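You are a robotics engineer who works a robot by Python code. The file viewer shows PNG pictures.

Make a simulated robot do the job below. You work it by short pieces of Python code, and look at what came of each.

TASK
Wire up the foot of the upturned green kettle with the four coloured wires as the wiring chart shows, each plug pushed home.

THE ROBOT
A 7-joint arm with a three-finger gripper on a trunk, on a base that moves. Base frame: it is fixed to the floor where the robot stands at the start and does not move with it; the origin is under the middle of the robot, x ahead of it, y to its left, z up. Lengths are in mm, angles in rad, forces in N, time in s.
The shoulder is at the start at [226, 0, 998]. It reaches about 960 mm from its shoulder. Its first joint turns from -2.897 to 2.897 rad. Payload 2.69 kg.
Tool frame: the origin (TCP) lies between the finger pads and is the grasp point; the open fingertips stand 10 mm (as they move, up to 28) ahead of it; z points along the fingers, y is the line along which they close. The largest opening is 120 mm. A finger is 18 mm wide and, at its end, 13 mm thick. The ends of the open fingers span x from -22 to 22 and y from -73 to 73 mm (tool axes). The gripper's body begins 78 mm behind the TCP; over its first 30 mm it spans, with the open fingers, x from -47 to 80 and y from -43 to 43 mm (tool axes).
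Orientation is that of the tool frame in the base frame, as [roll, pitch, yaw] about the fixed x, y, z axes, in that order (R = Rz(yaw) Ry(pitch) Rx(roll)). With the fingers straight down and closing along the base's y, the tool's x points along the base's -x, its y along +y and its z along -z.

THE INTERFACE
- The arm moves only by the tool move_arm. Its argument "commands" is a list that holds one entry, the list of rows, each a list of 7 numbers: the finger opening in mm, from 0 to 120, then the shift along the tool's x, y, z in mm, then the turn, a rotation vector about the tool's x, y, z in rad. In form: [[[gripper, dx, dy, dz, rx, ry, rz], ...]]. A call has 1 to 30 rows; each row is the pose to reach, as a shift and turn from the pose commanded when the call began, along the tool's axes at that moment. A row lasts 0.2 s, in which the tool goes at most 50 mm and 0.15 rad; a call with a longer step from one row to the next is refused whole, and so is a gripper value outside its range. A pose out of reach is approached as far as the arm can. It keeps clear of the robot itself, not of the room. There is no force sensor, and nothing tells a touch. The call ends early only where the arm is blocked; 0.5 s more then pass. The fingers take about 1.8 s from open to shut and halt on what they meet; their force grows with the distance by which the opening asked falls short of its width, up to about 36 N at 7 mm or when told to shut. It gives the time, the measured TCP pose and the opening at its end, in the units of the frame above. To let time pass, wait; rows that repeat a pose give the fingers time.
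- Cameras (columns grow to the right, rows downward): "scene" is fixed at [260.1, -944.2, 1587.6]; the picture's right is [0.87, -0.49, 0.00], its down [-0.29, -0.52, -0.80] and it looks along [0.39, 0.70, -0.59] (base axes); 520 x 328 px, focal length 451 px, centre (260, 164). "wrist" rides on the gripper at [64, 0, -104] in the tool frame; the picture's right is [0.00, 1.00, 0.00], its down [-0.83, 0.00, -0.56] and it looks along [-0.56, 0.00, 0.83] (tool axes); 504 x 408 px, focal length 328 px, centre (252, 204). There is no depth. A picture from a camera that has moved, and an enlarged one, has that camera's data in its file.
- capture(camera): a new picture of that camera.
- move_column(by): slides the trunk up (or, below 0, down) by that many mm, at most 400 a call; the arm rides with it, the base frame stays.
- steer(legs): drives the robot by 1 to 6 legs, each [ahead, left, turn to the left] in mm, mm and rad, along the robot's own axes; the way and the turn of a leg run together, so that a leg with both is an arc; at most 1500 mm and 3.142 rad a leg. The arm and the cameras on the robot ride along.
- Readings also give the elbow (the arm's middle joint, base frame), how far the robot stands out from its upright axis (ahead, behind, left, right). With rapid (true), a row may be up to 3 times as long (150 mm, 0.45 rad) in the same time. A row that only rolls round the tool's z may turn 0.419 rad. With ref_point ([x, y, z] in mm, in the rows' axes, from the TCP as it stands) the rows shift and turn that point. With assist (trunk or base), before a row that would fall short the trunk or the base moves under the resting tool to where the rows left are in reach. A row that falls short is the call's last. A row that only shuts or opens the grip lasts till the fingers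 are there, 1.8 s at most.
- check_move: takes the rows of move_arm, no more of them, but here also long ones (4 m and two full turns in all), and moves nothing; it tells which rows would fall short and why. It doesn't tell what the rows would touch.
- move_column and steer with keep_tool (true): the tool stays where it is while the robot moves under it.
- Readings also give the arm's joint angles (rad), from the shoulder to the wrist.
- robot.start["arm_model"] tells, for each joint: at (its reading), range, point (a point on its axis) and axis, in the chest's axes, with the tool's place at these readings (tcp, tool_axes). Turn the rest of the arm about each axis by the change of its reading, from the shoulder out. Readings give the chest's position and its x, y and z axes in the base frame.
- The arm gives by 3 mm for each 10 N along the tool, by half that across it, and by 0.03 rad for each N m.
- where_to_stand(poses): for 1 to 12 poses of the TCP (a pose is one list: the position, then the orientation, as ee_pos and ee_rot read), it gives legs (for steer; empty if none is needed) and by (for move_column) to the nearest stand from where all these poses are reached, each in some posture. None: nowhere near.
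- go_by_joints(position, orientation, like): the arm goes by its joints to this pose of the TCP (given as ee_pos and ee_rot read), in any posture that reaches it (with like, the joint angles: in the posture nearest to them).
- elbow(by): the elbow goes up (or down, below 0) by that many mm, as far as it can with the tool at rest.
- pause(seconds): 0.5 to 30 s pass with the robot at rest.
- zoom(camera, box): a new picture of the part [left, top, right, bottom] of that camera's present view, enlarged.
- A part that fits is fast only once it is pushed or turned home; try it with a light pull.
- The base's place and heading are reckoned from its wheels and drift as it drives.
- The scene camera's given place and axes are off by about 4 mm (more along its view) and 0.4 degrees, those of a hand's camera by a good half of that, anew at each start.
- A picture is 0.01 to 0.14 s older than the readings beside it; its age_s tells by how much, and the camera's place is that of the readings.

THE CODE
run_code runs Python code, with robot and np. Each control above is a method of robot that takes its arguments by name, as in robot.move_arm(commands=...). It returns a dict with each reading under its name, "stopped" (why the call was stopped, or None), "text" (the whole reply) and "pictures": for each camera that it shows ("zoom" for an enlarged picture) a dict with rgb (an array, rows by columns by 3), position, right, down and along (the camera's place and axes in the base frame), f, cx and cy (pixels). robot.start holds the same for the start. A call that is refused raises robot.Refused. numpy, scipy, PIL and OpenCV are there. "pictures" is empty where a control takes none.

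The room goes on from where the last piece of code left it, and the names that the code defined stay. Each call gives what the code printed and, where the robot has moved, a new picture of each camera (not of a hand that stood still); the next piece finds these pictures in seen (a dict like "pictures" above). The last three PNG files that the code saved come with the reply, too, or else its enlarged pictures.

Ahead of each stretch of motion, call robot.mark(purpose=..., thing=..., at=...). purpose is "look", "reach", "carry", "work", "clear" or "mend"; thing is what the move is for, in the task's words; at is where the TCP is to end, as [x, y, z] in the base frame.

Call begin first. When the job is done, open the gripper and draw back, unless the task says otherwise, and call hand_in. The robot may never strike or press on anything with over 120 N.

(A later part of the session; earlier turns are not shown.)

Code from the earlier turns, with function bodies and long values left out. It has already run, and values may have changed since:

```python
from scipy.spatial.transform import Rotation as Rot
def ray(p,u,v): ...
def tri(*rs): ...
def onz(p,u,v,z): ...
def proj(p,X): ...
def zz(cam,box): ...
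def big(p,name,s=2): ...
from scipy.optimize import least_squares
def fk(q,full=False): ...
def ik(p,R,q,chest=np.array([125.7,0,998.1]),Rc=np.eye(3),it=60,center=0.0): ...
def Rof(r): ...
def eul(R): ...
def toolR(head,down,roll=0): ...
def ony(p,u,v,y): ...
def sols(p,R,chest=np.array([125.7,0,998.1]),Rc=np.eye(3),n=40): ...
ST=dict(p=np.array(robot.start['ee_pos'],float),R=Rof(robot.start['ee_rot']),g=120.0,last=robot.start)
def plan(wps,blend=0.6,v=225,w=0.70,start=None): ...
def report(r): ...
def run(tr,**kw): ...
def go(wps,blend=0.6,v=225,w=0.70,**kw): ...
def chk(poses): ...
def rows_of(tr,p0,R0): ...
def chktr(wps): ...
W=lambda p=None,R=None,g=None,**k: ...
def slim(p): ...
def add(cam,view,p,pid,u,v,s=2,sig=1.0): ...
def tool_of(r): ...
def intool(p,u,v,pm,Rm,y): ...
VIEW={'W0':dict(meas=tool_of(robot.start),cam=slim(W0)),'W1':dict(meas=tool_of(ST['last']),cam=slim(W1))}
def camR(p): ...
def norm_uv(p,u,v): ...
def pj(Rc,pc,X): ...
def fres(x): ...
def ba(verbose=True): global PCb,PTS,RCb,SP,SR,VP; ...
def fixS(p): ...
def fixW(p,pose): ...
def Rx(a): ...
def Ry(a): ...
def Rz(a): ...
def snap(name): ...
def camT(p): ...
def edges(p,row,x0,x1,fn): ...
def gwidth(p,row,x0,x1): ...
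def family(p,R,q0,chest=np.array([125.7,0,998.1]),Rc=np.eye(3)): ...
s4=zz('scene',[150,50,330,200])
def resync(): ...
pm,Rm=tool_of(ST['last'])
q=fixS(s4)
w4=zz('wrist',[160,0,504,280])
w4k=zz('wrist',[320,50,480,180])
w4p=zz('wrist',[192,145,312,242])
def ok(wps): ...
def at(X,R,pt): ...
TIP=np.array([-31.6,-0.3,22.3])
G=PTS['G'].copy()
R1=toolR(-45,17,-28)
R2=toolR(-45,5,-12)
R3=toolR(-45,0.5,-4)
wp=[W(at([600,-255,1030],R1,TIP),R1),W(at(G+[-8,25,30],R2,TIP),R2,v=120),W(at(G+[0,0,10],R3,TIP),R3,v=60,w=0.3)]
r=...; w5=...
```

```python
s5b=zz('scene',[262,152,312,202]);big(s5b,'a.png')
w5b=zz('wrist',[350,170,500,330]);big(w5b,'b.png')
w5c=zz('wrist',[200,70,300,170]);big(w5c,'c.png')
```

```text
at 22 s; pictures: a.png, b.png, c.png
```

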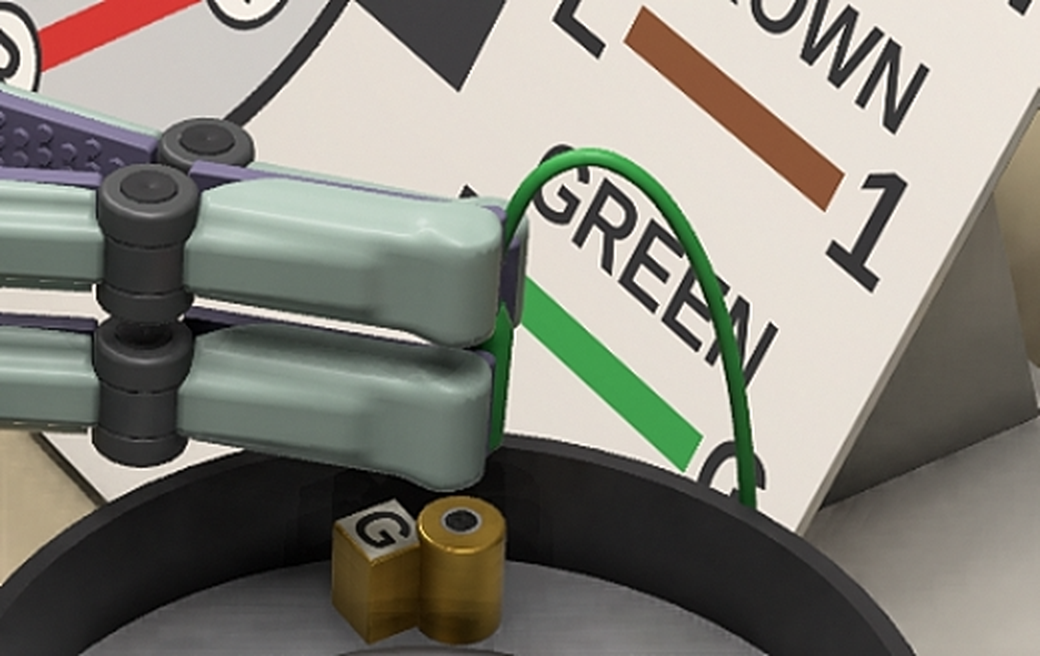

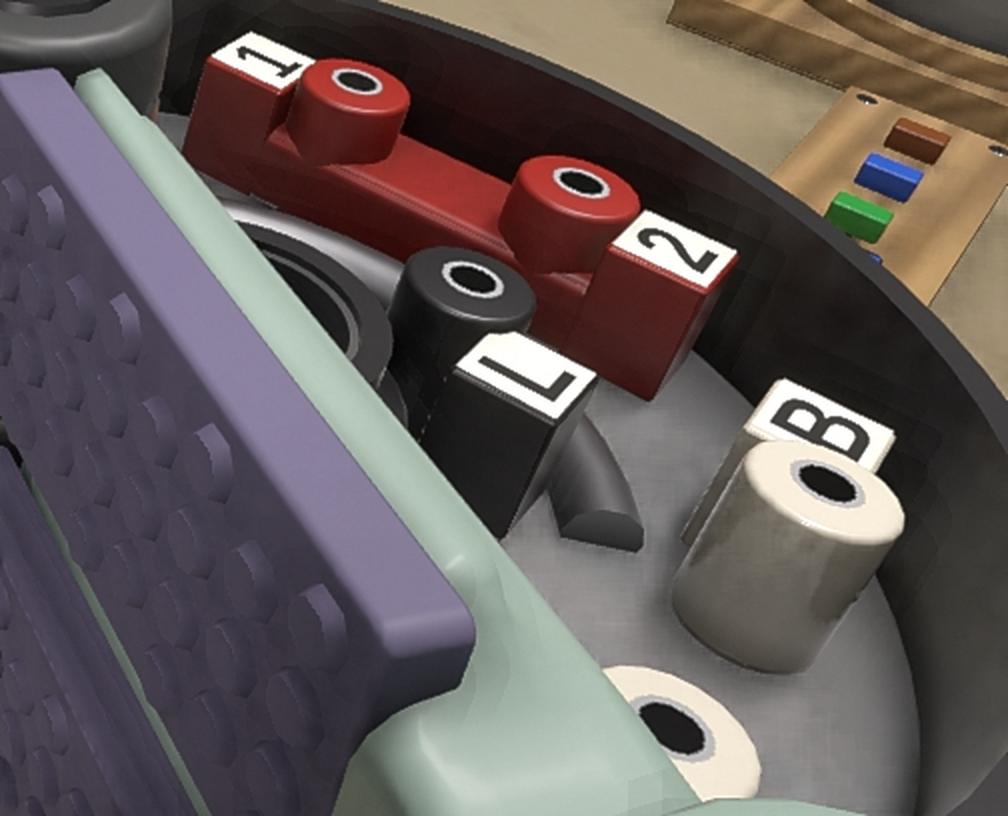

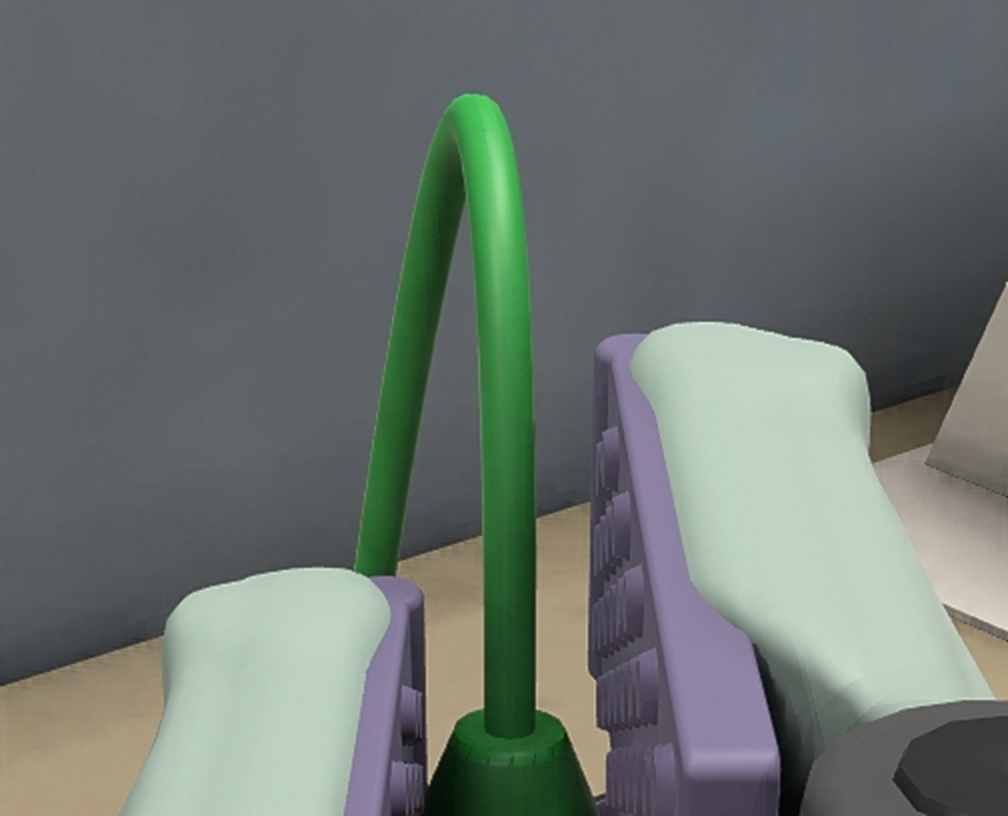

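```python
for k,uv in dict(one=(356.5,81.5),two=(581,182.5),L=(472.5,279),B=(828,483),A=(672,728)).items(): add('w','W5',w5b,k,*uv,2,0.7)
add('w','W5',w5,'G',474.5,595,2,0.7)
rb=ba()
p_,R_=VP['W5']
print('G in tool',R_.T@(PTS['G']-p_))
q=camT(w5)
for z in(21,22,23,24,25):
    tip=onz(q,484/2,488/2,z);fc=onz(q,485/2,357/2,z);shd=onz(q,492/2,39/2,z)
    print(z,tip,fc,'pin',np.linalg.norm(tip-fc),'tipW-G',p_+R_@tip-PTS['G'],'face px scene',proj(fixS(s5b),p_+R_@fc)*2,'front',proj(fixS(s5b),p_+R_@(fc+[0,0,5]))*2,proj(fixS(s5b),p_+R_@(shd+[0,0,5]))*2)
print('knuckle',intool(fixS(s5b),146/2,187/2,p_,R_,14))
print('arch',tri(ray(fixS(s5b),590/2,155/2),ray(fixW(w5c,VP['W5']),472/2,110/2)))
for uv in[(690,240),(725,330),(748,500)]:
    print([ (lambda t:(t[0]-PTS['G'],t[1]))(tri(ray(fixS(s5b),uv[0]/2,uv[1]/2),ray(fixW(w5c,VP['W5']),a/2,b/2))) for a,b in[(420,280),(395,430),(378,570)]])
```

```text
cost 11.318412216361864 n 150 max 1.435855747426872
scene [ 1.27  2.12 -3.26] [-0.37  0.2   0.12] wrist [-0.25  0.01 -0.63] [-0.   0.2  0. ]
W0 [ 0.3  -0.02  0.03] [ 0.   -0.02  0.02]
W1 [0.7  0.54 0.17] [-0.    0.01 -0.01]
W2 [ 1.44 -0.89  0.11] [-0. -0. -0.]
W4 [-0.25 -0.35  0.6 ] [-0.04  0.   -0.02]
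W5 [-0.29 -0.06 -0.14] [-0.01 -0.02  0.  ]
A [ 556.4  -392.08  999.18]
B [ 556.4  -433.86  999.1 ]
E [ 637.28 -413.13  999.01]
G [ 640.83 -366.46  999.06]
L [ 593.84 -438.17  999.04]
N [ 593.81 -387.74  999.08]
c [ 608.15 -413.01  998.44]
chartBL [695.51 126.28 804.7 ]
gneck [746.97 177.6  804.28]
gsh [741.84 177.78 803.15]
gtip [712.8  178.99 803.14]
one [ 623.02 -467.79  998.97]
rtip1 [574.49 -49.99 803.05]
rtip2 [575.51 167.11 803.14]
two [ 593.64 -467.84  999.06]
{'sock': np.float64(999.062131076146), 'plug': np.float64(803.1211331519512)} [0.76 1.12]
G in tool [-40.44  -0.4   23.06]
21 [-30.87   0.17  21.  ] [-21.79   0.23  21.  ] pin 9.080628687555613 tipW-G [-1.29  1.48  9.61] face px scene [454.07 421.  ] front [486.16 426.82] [493.48 320.56]
22 [-31.63   0.17  22.  ] [-22.47   0.22  22.  ] pin 9.15272401241995 tipW-G [-0.63  0.74  8.85] face px scene [460.23 425.83] front [492.32 431.65] [499.78 324.61]
23 [-32.38   0.16  23.  ] [-23.16   0.22  23.  ] pin 9.224819337284288 tipW-G [0.04 0.01 8.08] face px scene [466.39 430.65] front [498.48 436.48] [506.07 328.67]
24 [-33.14   0.16  24.  ] [-23.84   0.22  24.  ] pin 9.296914662148625 tipW-G [ 0.71 -0.73  7.32] face px scene [472.54 435.47] front [504.64 441.3 ] [512.36 332.73]
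25 [-33.9    0.16  25.  ] [-24.53   0.22  25.  ] pin 9.36900998701295 tipW-G [ 1.37 -1.47  6.55] face px scene [478.69 440.29] front [510.79 446.13] [518.65 336.78]
knuckle [ 20.02  14.   -25.01]
arch (array([ 656.34, -373.57, 1068.46]), [0.37, 0.37])
[(array([ 27.96, -16.36,  55.36]), [0.57, 0.57]), (array([ 28.88, -13.18,  49.27]), [2.58, 2.58]), (array([ 29.38, -10.22,  43.63]), [5.71, 5.71])]
[(array([ 31.63, -24.43,  48.54]), [5.7, 5.7]), (array([ 32.8 , -21.21,  41.92]), [2.4, 2.4]), (array([ 33.53, -18.2 ,  35.76]), [0.9, 0.9])]
[(array([ 33.6 , -36.33,  36.78]), [16.63, 16.63]), (array([ 35.21, -33.14,  29.35]), [13.17, 13.17]), (array([ 36.35, -30.16,  22.35]), [9.68, 9.68])]
at 22 s; pictures: none, as the robot has not moved
```

```python
TIP=np.array([-32.9,0.16,23.7]);GP=np.array([-6,0,23.7])
hover=(ST['p'].copy(),ST['R'].copy())
robot.mark(purpose='work',thing='green wire: swing its free end clear of the kettle',at=[630,-340,1055])
R1=toolR(-45,-2,-72)
wp=[W(at(hover[0]+hover[1]@GP+[3,6,14],R1,GP),R1)]
if ok(wp):
    r=go(wp,w=0.7,blend=0.4);snap('W6')
    s6=zz('scene',[235,120,355,230]);big(s6,'a.png')
```

```text
10 every row is in reach
rows 11
t 24.9 pos [ 634.3 -336.9 1050.2] err [0.98 2.64 1.18] rot err(deg) [ 6.54 -7.17  0.77] grip 9.6 stopped stopped in row 11: the arm was blocked; the commanded pose is now the measured one
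   q [-0.482, 1.471, 1.054, 2.4, 2.69, 1.197, -2.225] elbow [559.9, 143.4, 885.0] chest [125.3, 0.5, 901.7]
!! t: 24.9
ee_pos: [634.3, -336.9, 1050.2]
ee_rot: [1.522, -0.483, 0.815]
gripper_width: 9.6
joint angles: [-0.482, 1.471, 1.054, 2.4, 2.69, 1.197, -2.225]
elbow: [559.9, 143.4, 885.0]
joints allow a turn about the tool's z of: [5.934, -1.571]
trunk travel left (down, up): [-479.0, 134.0]
robot x, y, heading: [2.3, -0.5, 0.001]
stands out: [665.0, 306.0, 306.0, 377.0]
chest position: [125.3, 0.5, 901.7]
chest axes: [[1.0, 0.0015, -0.0001], [-0.0015, 1.0, 0.0], [0.0001, 0.0, 1.0]]
stopped in row 11: the arm was blocked; the commanded pose is now the measured one
at 25 s; pictures: scene, wrist, a.png
```

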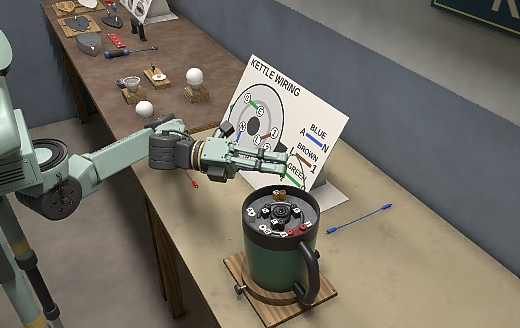

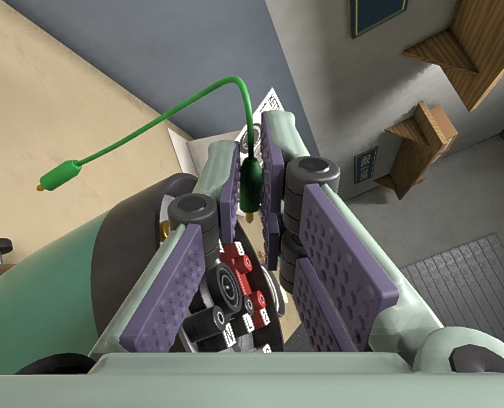

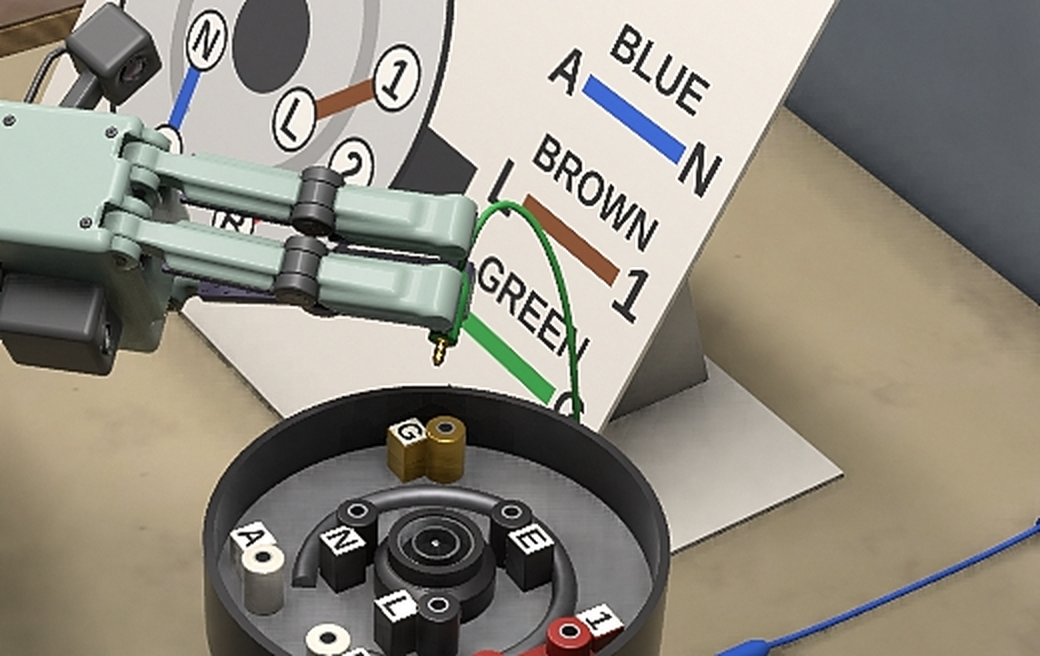

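```python
resync()
s6b=zz('scene',[110,100,230,200]);big(s6b,'a.png')
w6=seen['wrist']
q=fixW(w6,tool_of(ST['last']))
for uv in[(39,189),(77,165)]:
    o,d=ray(q,*uv);print([o+d*t for t in(180,200,220)])
robot.mark(purpose='mend',thing='raise the elbow off the table',at=list(ST['p']))
r=robot.elbow(by=150);ST['last']=r;report(r)
s6c=zz('scene',[110,100,230,200]);big(s6c,'b.png')
zr2=zz('scene',[150,140,220,195]);big(zr2,'c.png')
```

```text
[array([ 677.4 , -333.85,  959.21]), array([ 686.16, -346.28,  946.22]), array([ 694.91, -358.72,  933.24])]
[array([ 685.04, -342.9 ,  974.65]), array([ 694.64, -356.34,  963.38]), array([ 704.25, -369.79,  952.11])]
t 26.6 pos [ 634.3 -336.9 1050.2] err [0. 0. 0.] rot err(deg) [0. 0. 0.] grip 9.6 stopped None
   q [-0.679, 1.894, 1.218, 2.4, 2.73, 0.997, -2.702] elbow [508.6, 186.9, 1030.1] chest [126.4, 0.3, 903.0]
at 27 s; pictures: scene, wrist, a.png, b.png, c.png
```

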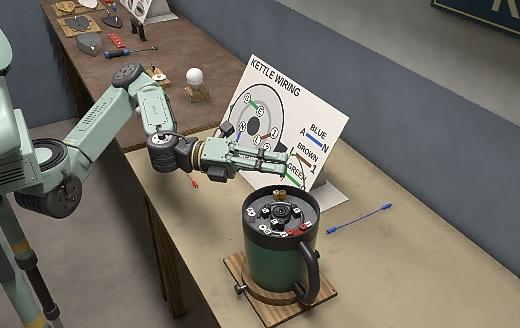

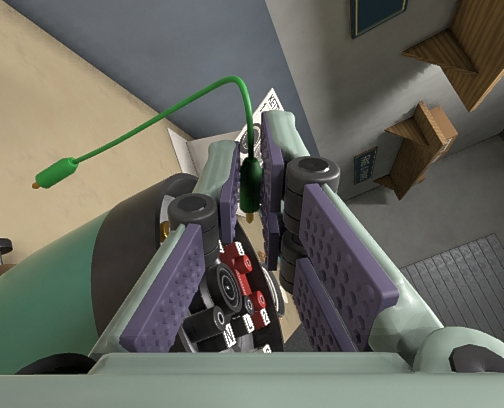

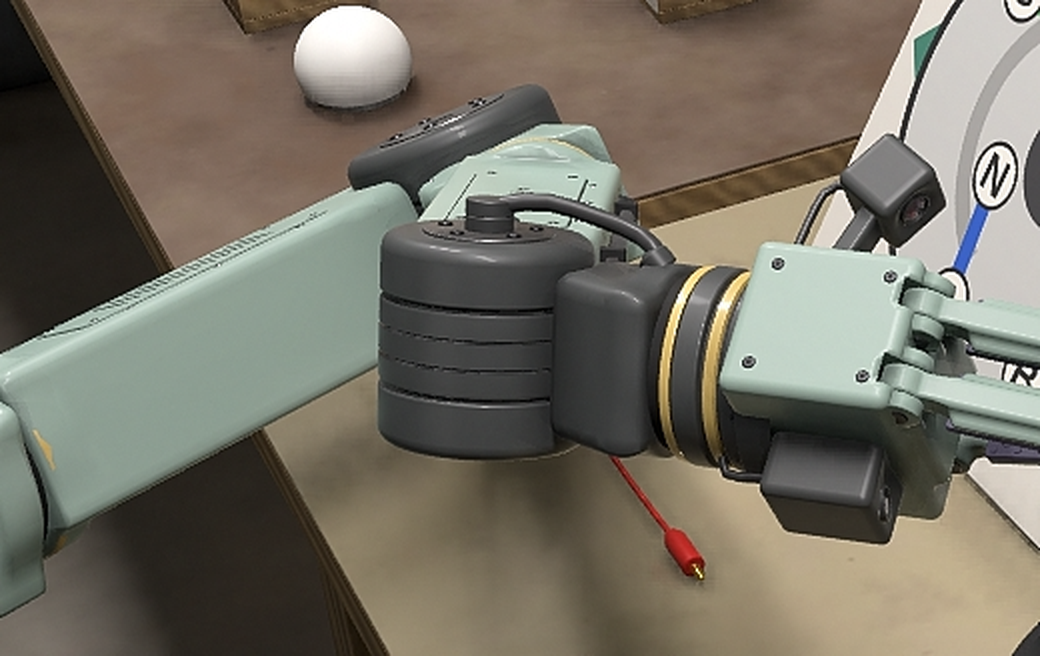

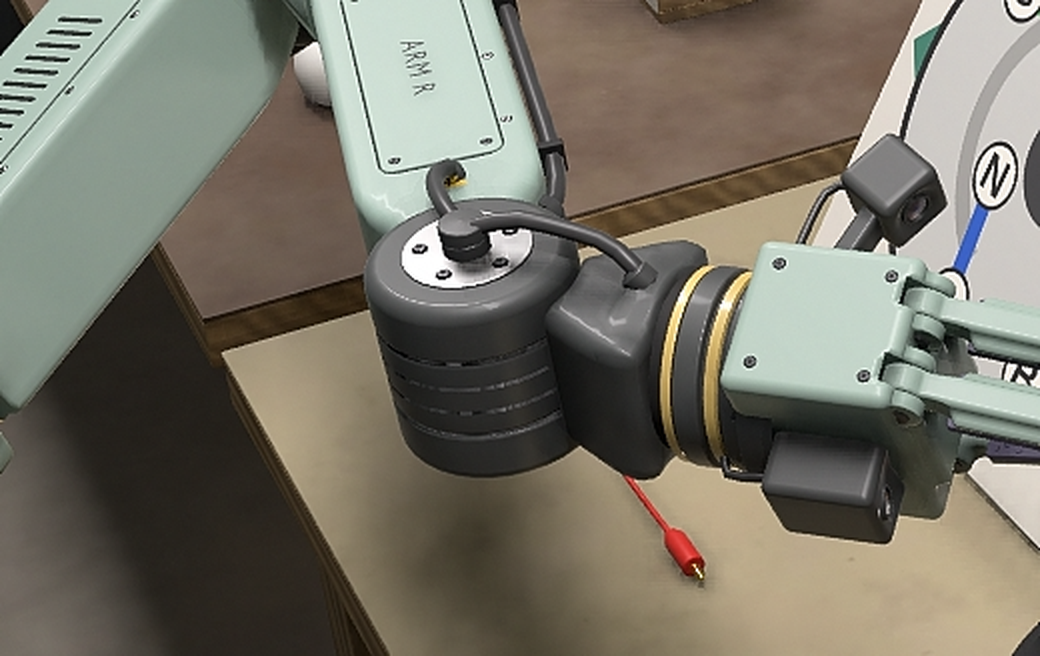

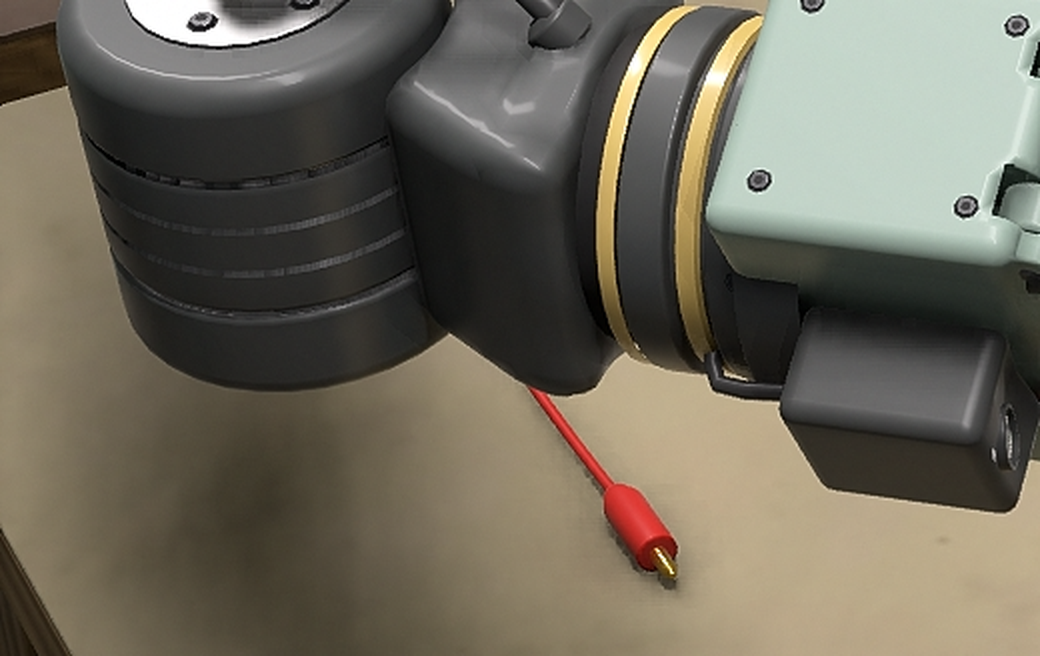

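```python
r=robot.pause(seconds=8);ST['last']=r;report(r)
w7=robot.capture(camera='wrist')['pictures']['wrist']
s7=zz('scene',[235,120,355,230]);big(s7,'a.png');big(w7,'b.png')
```

```text
t 34.6 pos [ 634.3 -336.8 1050.1] err [ 0.   0.1 -0.1] rot err(deg) [0. 0. 0.] grip 9.6 stopped None
   q [-0.679, 1.892, 1.218, 2.4, 2.728, 0.997, -2.7] elbow [511.5, 187.2, 1027.1] chest [126.5, 0.3, 902.8]
at 35 s; pictures: scene, wrist, a.png, b.png
```

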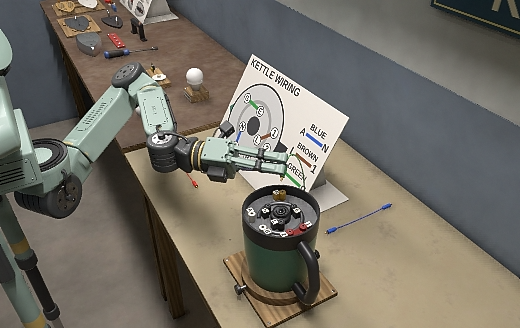

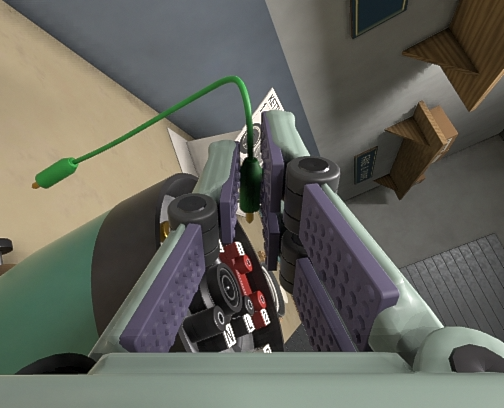

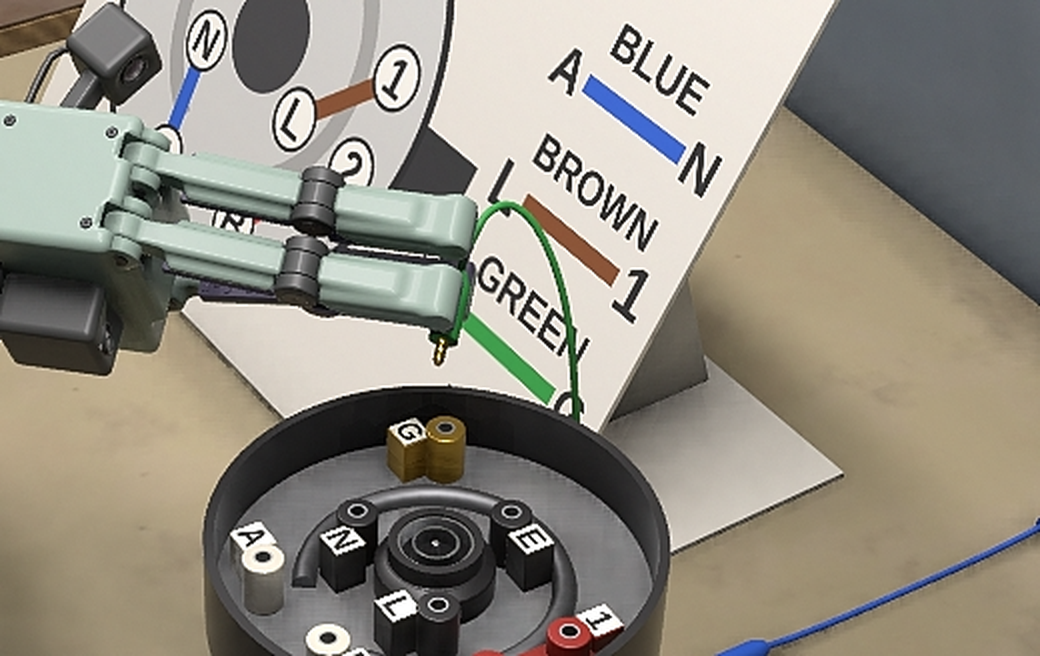

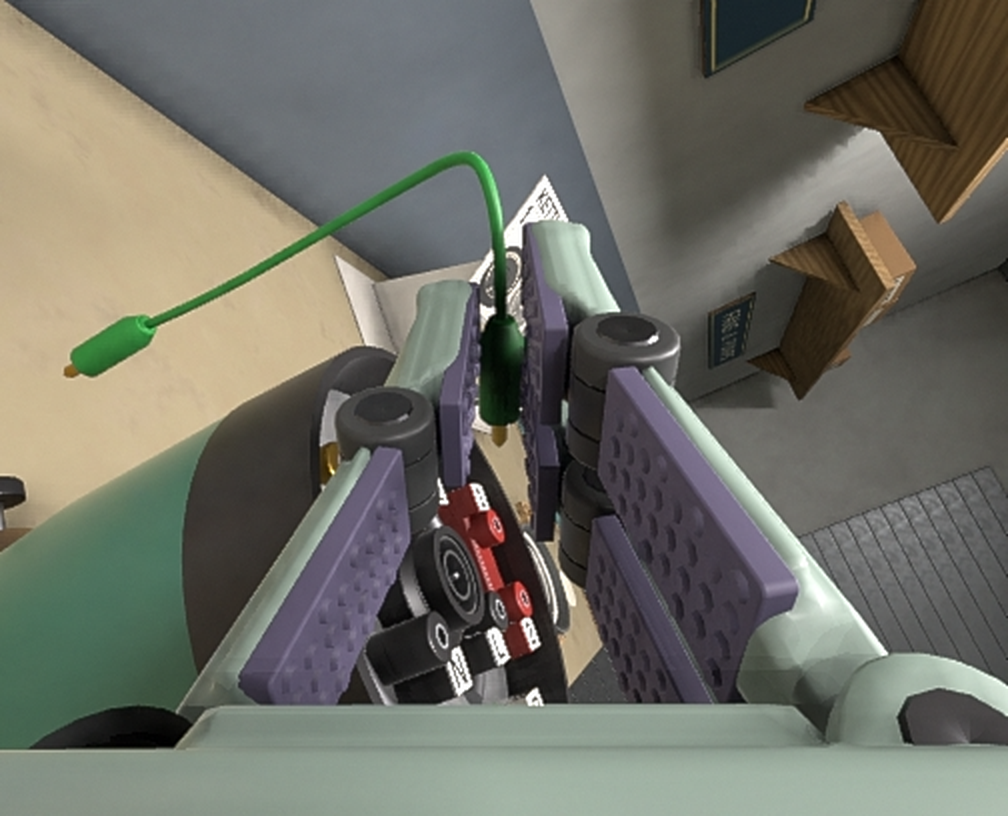

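```python
s7b=zz('scene',[268,158,308,198]);big(s7b,'a.png')
w7b=zz('wrist',[190,200,310,350]);big(w7b,'b.png')
```

```text
at 35 s; pictures: a.png, b.png
```

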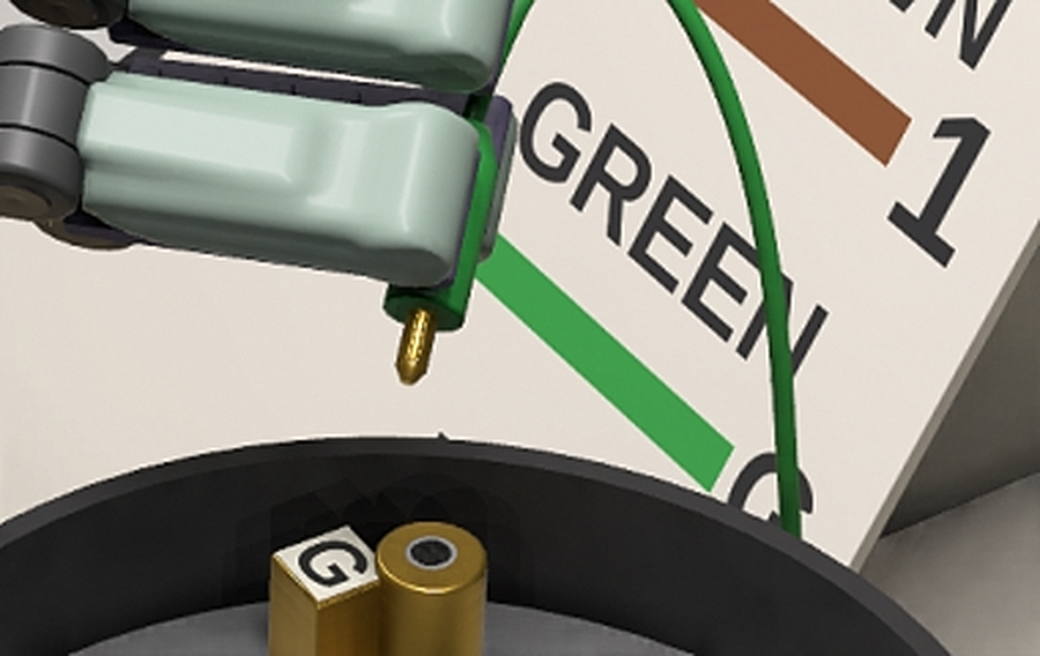

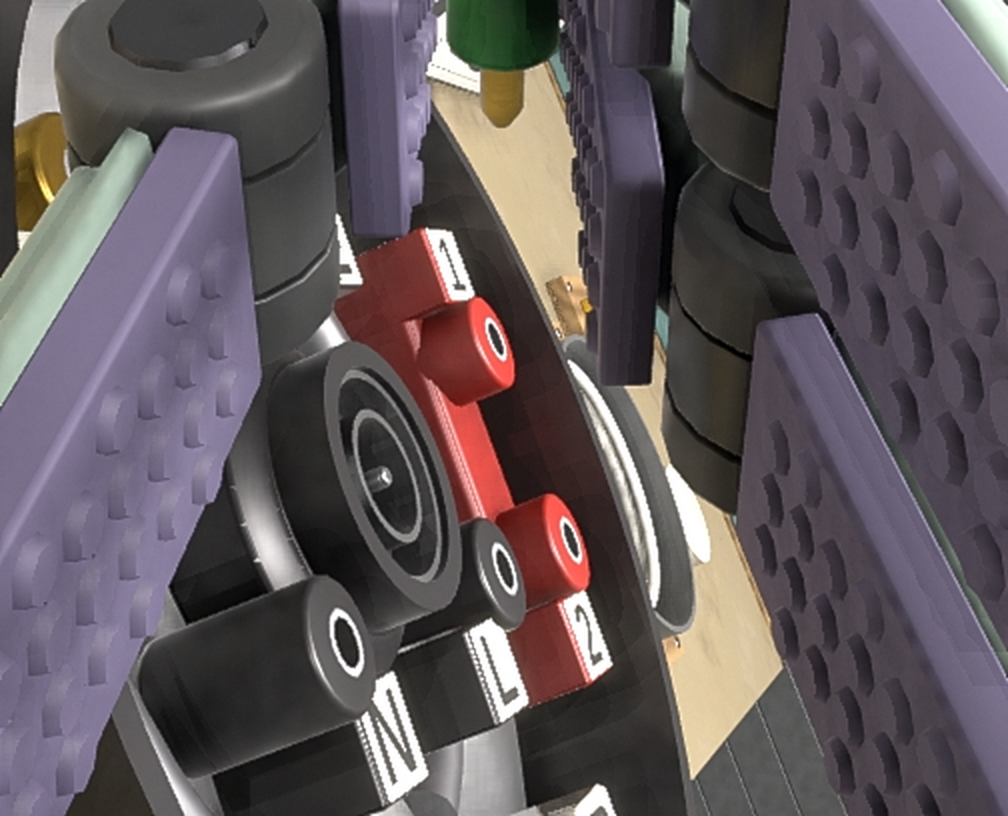

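```python
VIEW.pop('W6',None);VIEW['W7']=dict(meas=tool_of(ST['last']))
for k,uv in dict(one=(497,339),two=(572,541.5),L=(505.5,569),N=(346,640.5)).items(): add('w','W7',w7b,k,*uv,2,0.8)
add('w','W7',w7b,'pin7',502,124,2,1);add('s','S',s7b,'pin7',409,382,2,1)
rb=ba(False);print(rb.cost,PTS['G'])
p_,R_=VP['W7'];print(p_-VIEW['W7']['meas'][0]);T7=R_.T@(PTS['pin7']-p_);print('tip in tool',T7)
print('face',intool(fixS(s7b),424/2,308/2,p_,R_,0.2))
```

```text
12.72299882960109 [ 640.74 -366.53  999.2 ]
[-0.02  0.2  -0.33]
tip in tool [-33.04   0.17  24.1 ]
face [-23.26   0.2   24.04]
at 35 s; pictures: none, as the robot has not moved
```

```python
TIP=np.array([-33.0,0.17,24.0]);GP=np.array([-6.3,0,24.0]);G=PTS['G'].copy()
ST['p']=VP['W7'][0].copy()
R3=toolR(-45,1.5,-1)
robot.mark(purpose='carry',thing='green wire to socket G',at=list(at(G,R3,TIP)))
wp=[W(at(G+[0,0,20],R3,TIP),R3),W(at(G+[0,0,4],R3,TIP),v=40)]
if ok(wp):
    r=go(wp,blend=0.4);snap('W8')
    s8=zz('scene',[235,140,335,220]);big(s8,'a.png')
    w8=zz('wrist',[192,165,312,262]);big(w8,'b.png')
    w8b=zz('wrist',[350,150,500,310]);big(w8b,'c.png')
```

```text
12 every row is in reach
rows 12
t 37.4 pos [ 625.6 -350.4 1038.8] err [ 0.69 -0.75  2.  ] rot err(deg) [-0.02  0.2  -0.02] grip 9.6 stopped None
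   q [-0.6, 1.822, 1.189, 2.393, 2.625, 1.072, -1.501] elbow [528.7, 172.2, 1008.0] chest [125.5, 0.2, 904.2]
at 37 s; pictures: scene, wrist, a.png, b.png, c.png
```

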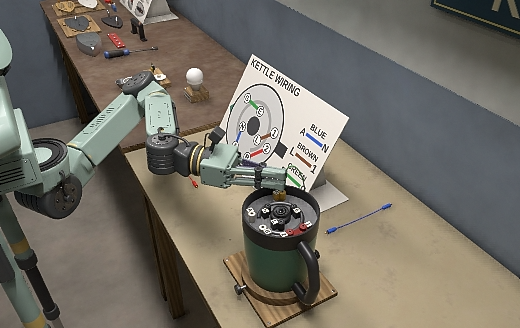

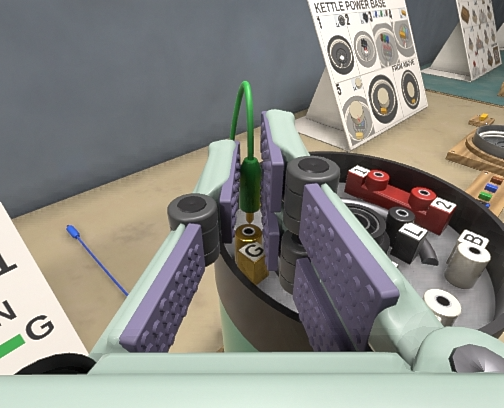

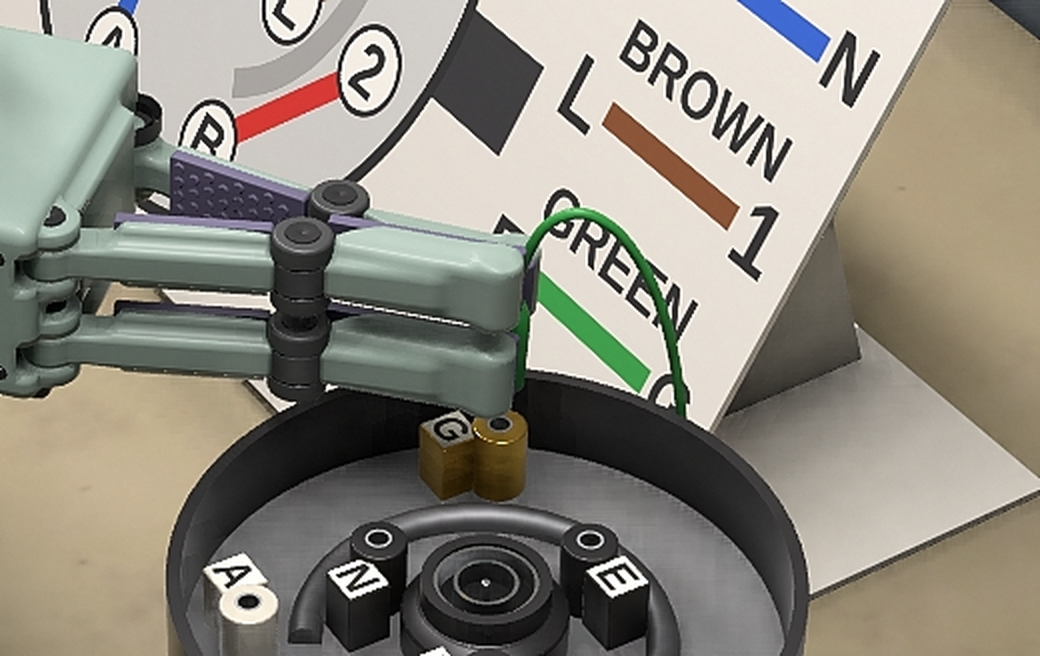

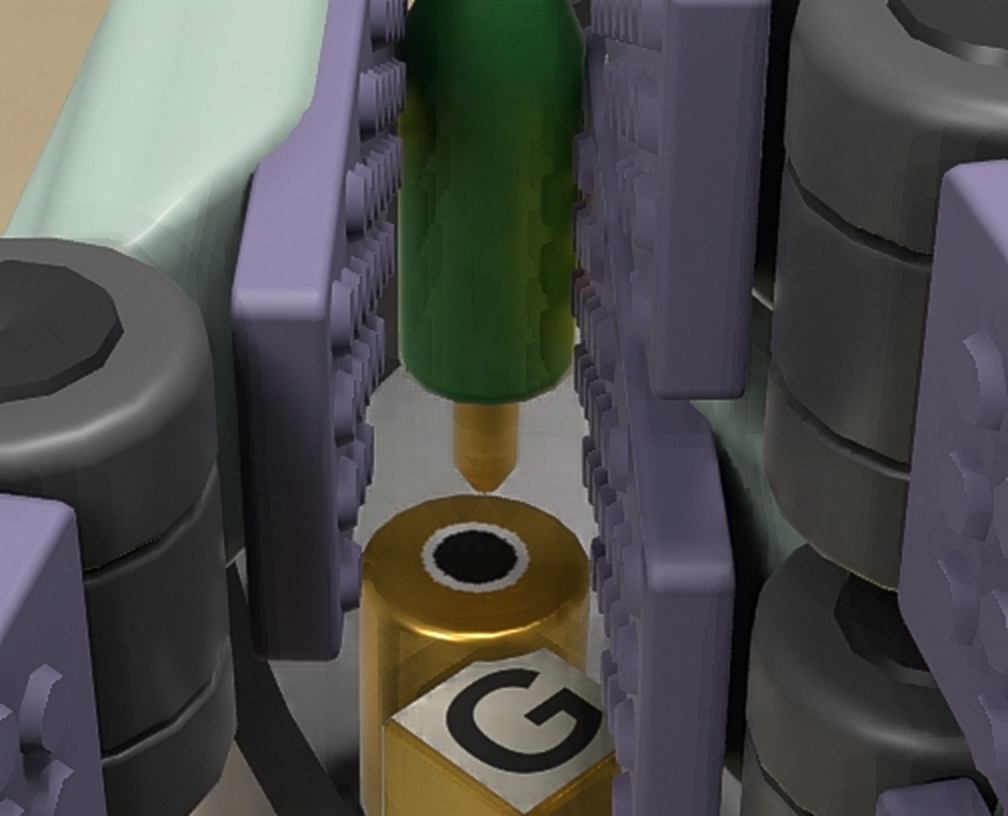

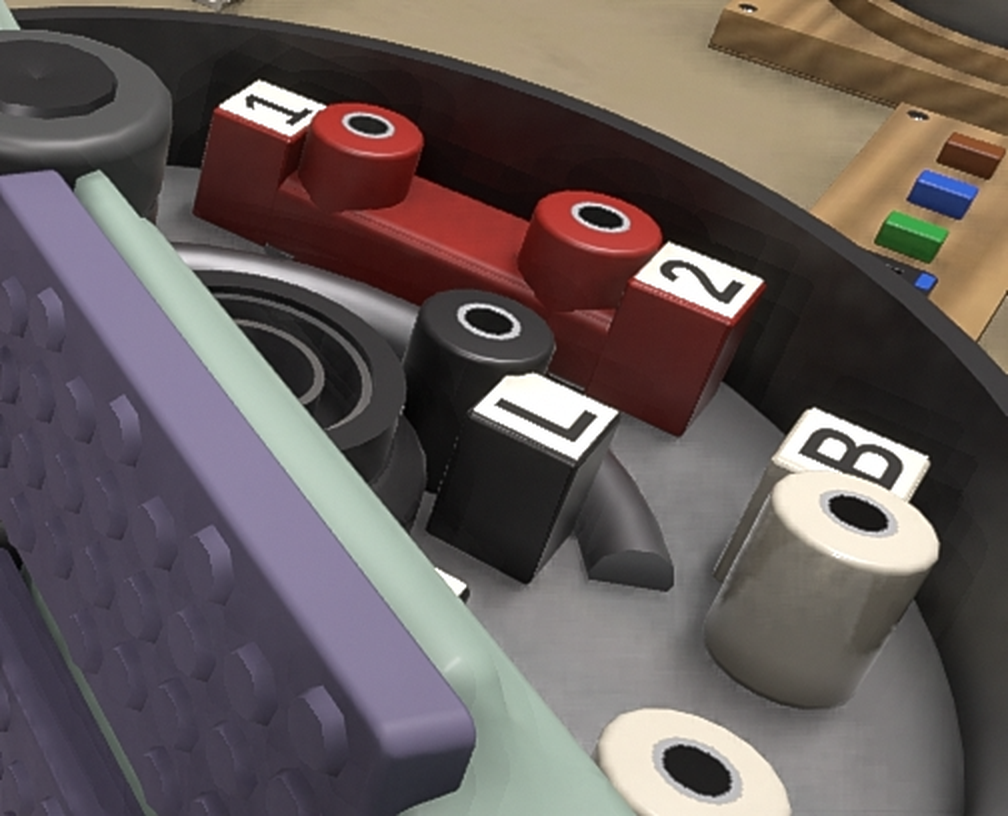

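```python
from scipy import ndimage as ndi
def hole_c(p,uv,rad):
    im=p['rgb'].astype(float).max(2);u,v=int(round(uv[0])),int(round(uv[1]));R=int(rad*2.2)
    if u-R<0 or v-R<0 or u+R>=im.shape[1] or v+R>=im.shape[0]: R=int(min(u,v,im.shape[1]-1-u,im.shape[0]-1-v))
    if R<rad*1.1: return None
    w=im[v-R:v+R+1,u-R:u+R+1];lo=np.percentile(w,2);hi=np.percentile(w,97);th=(lo+hi)/2
    lab,n=ndi.label(w<th);best=None
    for i in range(1,n+1):
        m=lab==i
        if m[0].any() or m[-1].any() or m[:,0].any() or m[:,-1].any(): continue
        if m.sum()<0.25*np.pi*rad*rad*0.6: continue
        c=np.array(ndi.center_of_mass(ndi.binary_fill_holes(m)));d=np.hypot(*(c-R))
        if best is None or d<best[0]: best=(d,c,m.sum())
    if best is None: return None
    return np.array([u-R+best[1][1]+.5,v-R+best[1][0]+.5])
SOCKS=['G','E','one','two','L','N','A','B']
def locate(pics,names=SOCKS,guess=None,sp=3.0,extra=[]):
    p0,R0=guess or tool_of(ST['last']);obs=list(extra)
    for p in pics:
        q=fixW(p,(p0,R0))
        for k in names:
            uv=proj(q,PTS[k]);rad=2.2*p['f']/((PTS[k]-q['position'])@q['along'])
            if 0<uv[0]<p['rgb'].shape[1] and 0<uv[1]<p['rgb'].shape[0]:
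                c=hole_c(p,uv,rad)
                if c is not None: obs.append((k,p,c))
    def res(x):
        P=p0+x[:3];R=Rot.from_rotvec(x[3:]).as_matrix()@R0
        return np.r_[np.concatenate([(pj(R@RCb,P+R@PCb,PTS[k])-norm_uv(p,*c))*np.linalg.norm(PTS[k]-P-R@PCb)/0.12 for k,p,c in obs]),x[:3]/sp,x[3:]/0.003]
    r=least_squares(res,np.zeros(6),loss='soft_l1')
    print('locate',[(k,(c*2).round(1).tolist()) for k,p,c in obs],'shift',r.x[:3],np.degrees(r.x[3:]),'res',r.fun[:-6].round(1))
    return p0+r.x[:3],Rot.from_rotvec(r.x[3:]).as_matrix()@R0
p_,R_=locate([w8,w8b],['G','one','two','L','B','A'])
print('tip-G',p_+R_@TIP-G,'tool',R_.T@(G-p_)-TIP)
```

```text
locate [('G', [475.4, 557.3]), ('one', [368.2, 125.2]), ('two', [600.7, 217.4]), ('L', [488.9, 321.3]), ('B', [858.5, 513.7])] shift [-0.56  0.12 -1.  ] [ 0.   -0.13 -0.05] res [ 0.2 -0.1 -0.1  0.   0.  -0.2 -0.  -0.5 -0.1  0.8]
tip-G [ 0.06 -0.65  4.98] tool [-4.99 -0.51 -0.37]
at 37 s; pictures: none, as the robot has not moved
```

```python
robot.mark(purpose='work',thing='push the green plug into socket G',at=list(ST['p']+[0,0.6,-14]))
p0=ST['p'].copy()
r=go([W(p0+[-0.06,0.65,-2],v=20),W(p0+[-0.06,0.65,-10],v=15)],blend=0.2);snap('W9')
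w9=zz('wrist',[192,150,312,247]);big(w9,'a.png')
w9b=zz('wrist',[350,140,500,300])
s9=zz('scene',[255,160,315,205]);big(s9,'b.png')
p_,R_=locate([w9,w9b],['one','two','L','B','A']);print('tip-G',p_+R_@TIP-G)
```

```text
rows 5
t 38.7 pos [ 625.8 -349.6 1029. ] err [ 0.95 -0.6   2.2 ] rot err(deg) [-0.26 -0.06 -0.02] grip 9.6 stopped None
   q [-0.597, 1.801, 1.21, 2.407, 2.662, 1.079, -1.508] elbow [532.0, 169.7, 995.5] chest [125.4, 0.3, 904.3]
locate [('one', [384.6, 121.2]), ('two', [623.5, 209.8]), ('L', [511.4, 309.4]), ('B', [895.4, 496.1]), ('A', [736.6, 747.2])] shift [-0.93  0.07  0.73] [ 0.02 -0.03 -0.08] res [-0.2  0.1 -0.1 -0.1  0.4 -0.3  0.2  0.7 -0.3 -0.3]
tip-G [-0.01 -0.05 -2.98]
at 39 s; pictures: scene, wrist, a.png, b.png
```

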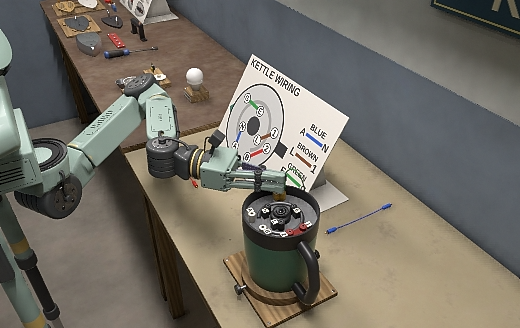

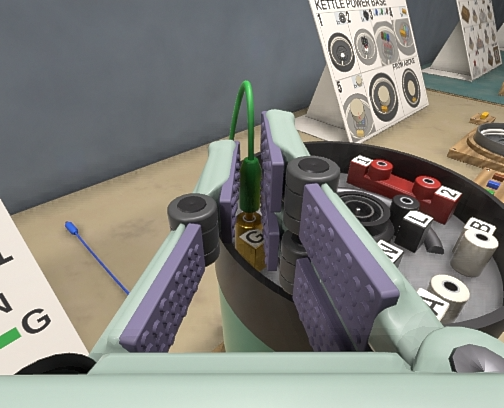

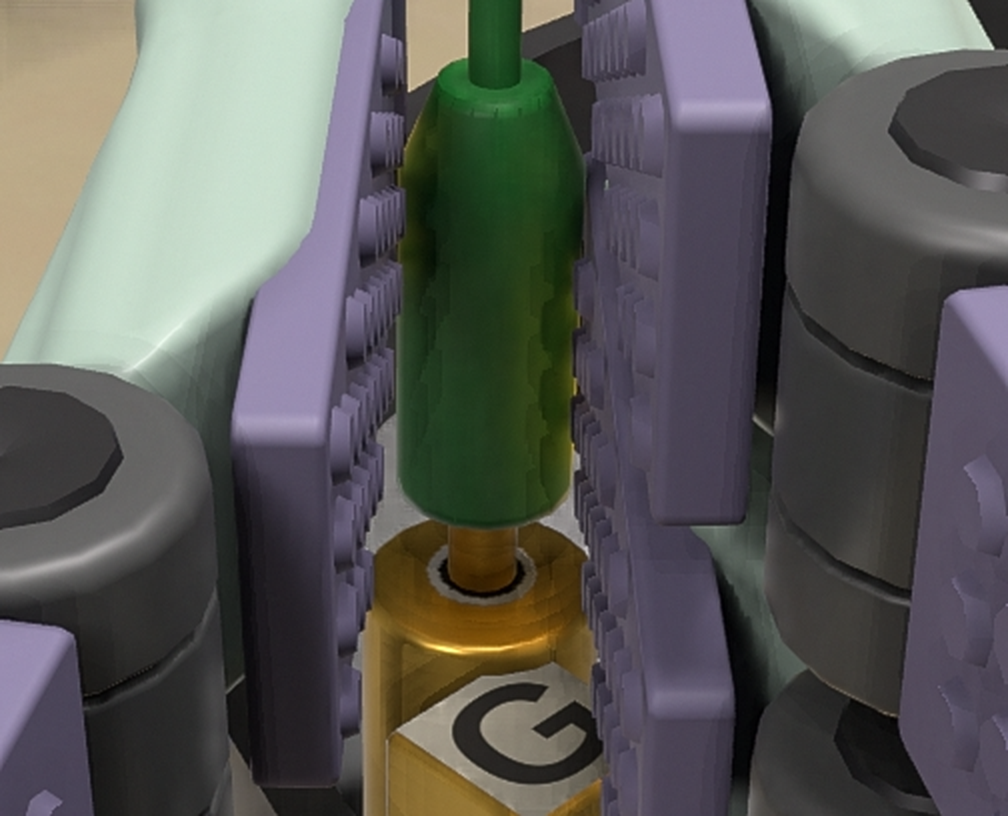

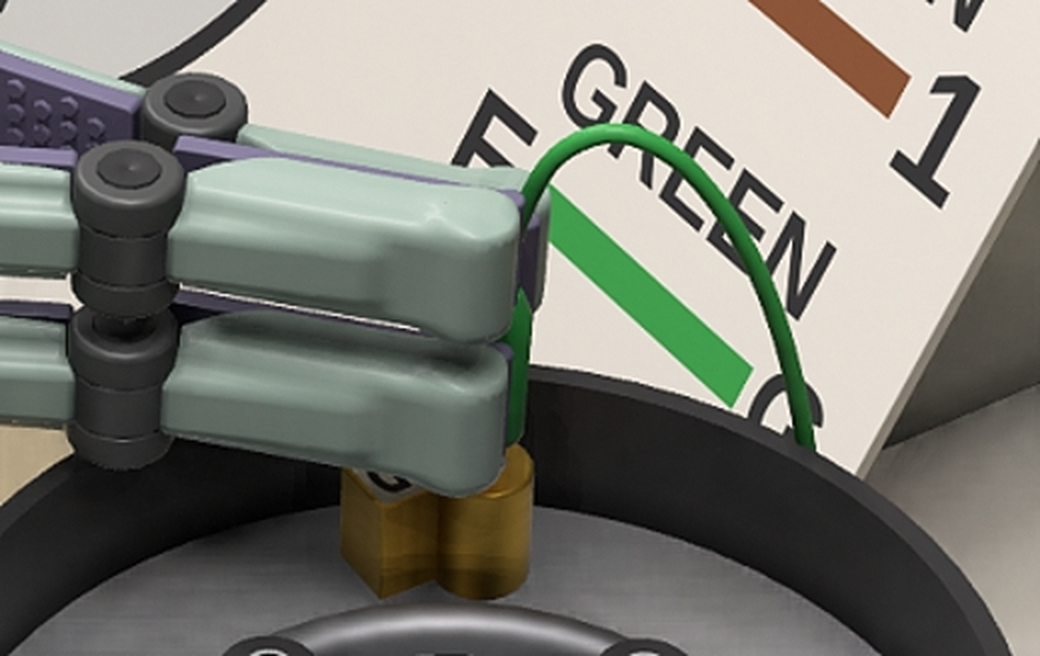

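```python
gp=ST['p']+ST['R']@GP
Ra=toolR(-45,7,-1);Rb=toolR(-45,14,-0.5)
r=go([W(at(gp+[0,0,-2.0],Ra,GP),Ra),W(at(gp+[0,0,-4.0],Rb,GP),Rb),W(at(gp+[0,0,-6.0],Rb,GP),v=8)],blend=0.2,w=0.25);snap('W10')
w10=zz('wrist',[192,135,312,232]);big(w10,'a.png')
w10b=zz('wrist',[345,70,504,240])
s10=zz('scene',[255,160,315,205]);big(s10,'b.png')
p_,R_=locate([w10b],['one','two','L','B','A']);print('gp-G',p_+R_@GP-G)
```

```text
rows 7
t 40.4 pos [ 625.2 -351.  1031.4] err [-1.07 -0.5   5.6 ] rot err(deg) [-0.6  -0.82 -0.14] grip 9.6 stopped None
   q [-0.59, 1.881, 1.112, 2.313, 2.285, 1.084, -1.332] elbow [525.9, 164.5, 1028.5] chest [125.1, 0.8, 902.7]
locate [('one', [445.6, 323.2]), ('two', [668.9, 427.1]), ('L', [548.9, 546.5]), ('B', [887.6, 754.0])] shift [ 0.71 -0.07 -0.1 ] [0.06 0.01 0.06] res [-0.2  0.3 -0.3 -0.   0.5 -0.7  0.   0.3]
gp-G [ 0.67 -0.1  20.55]
at 40 s; pictures: scene, wrist, a.png, b.png
```

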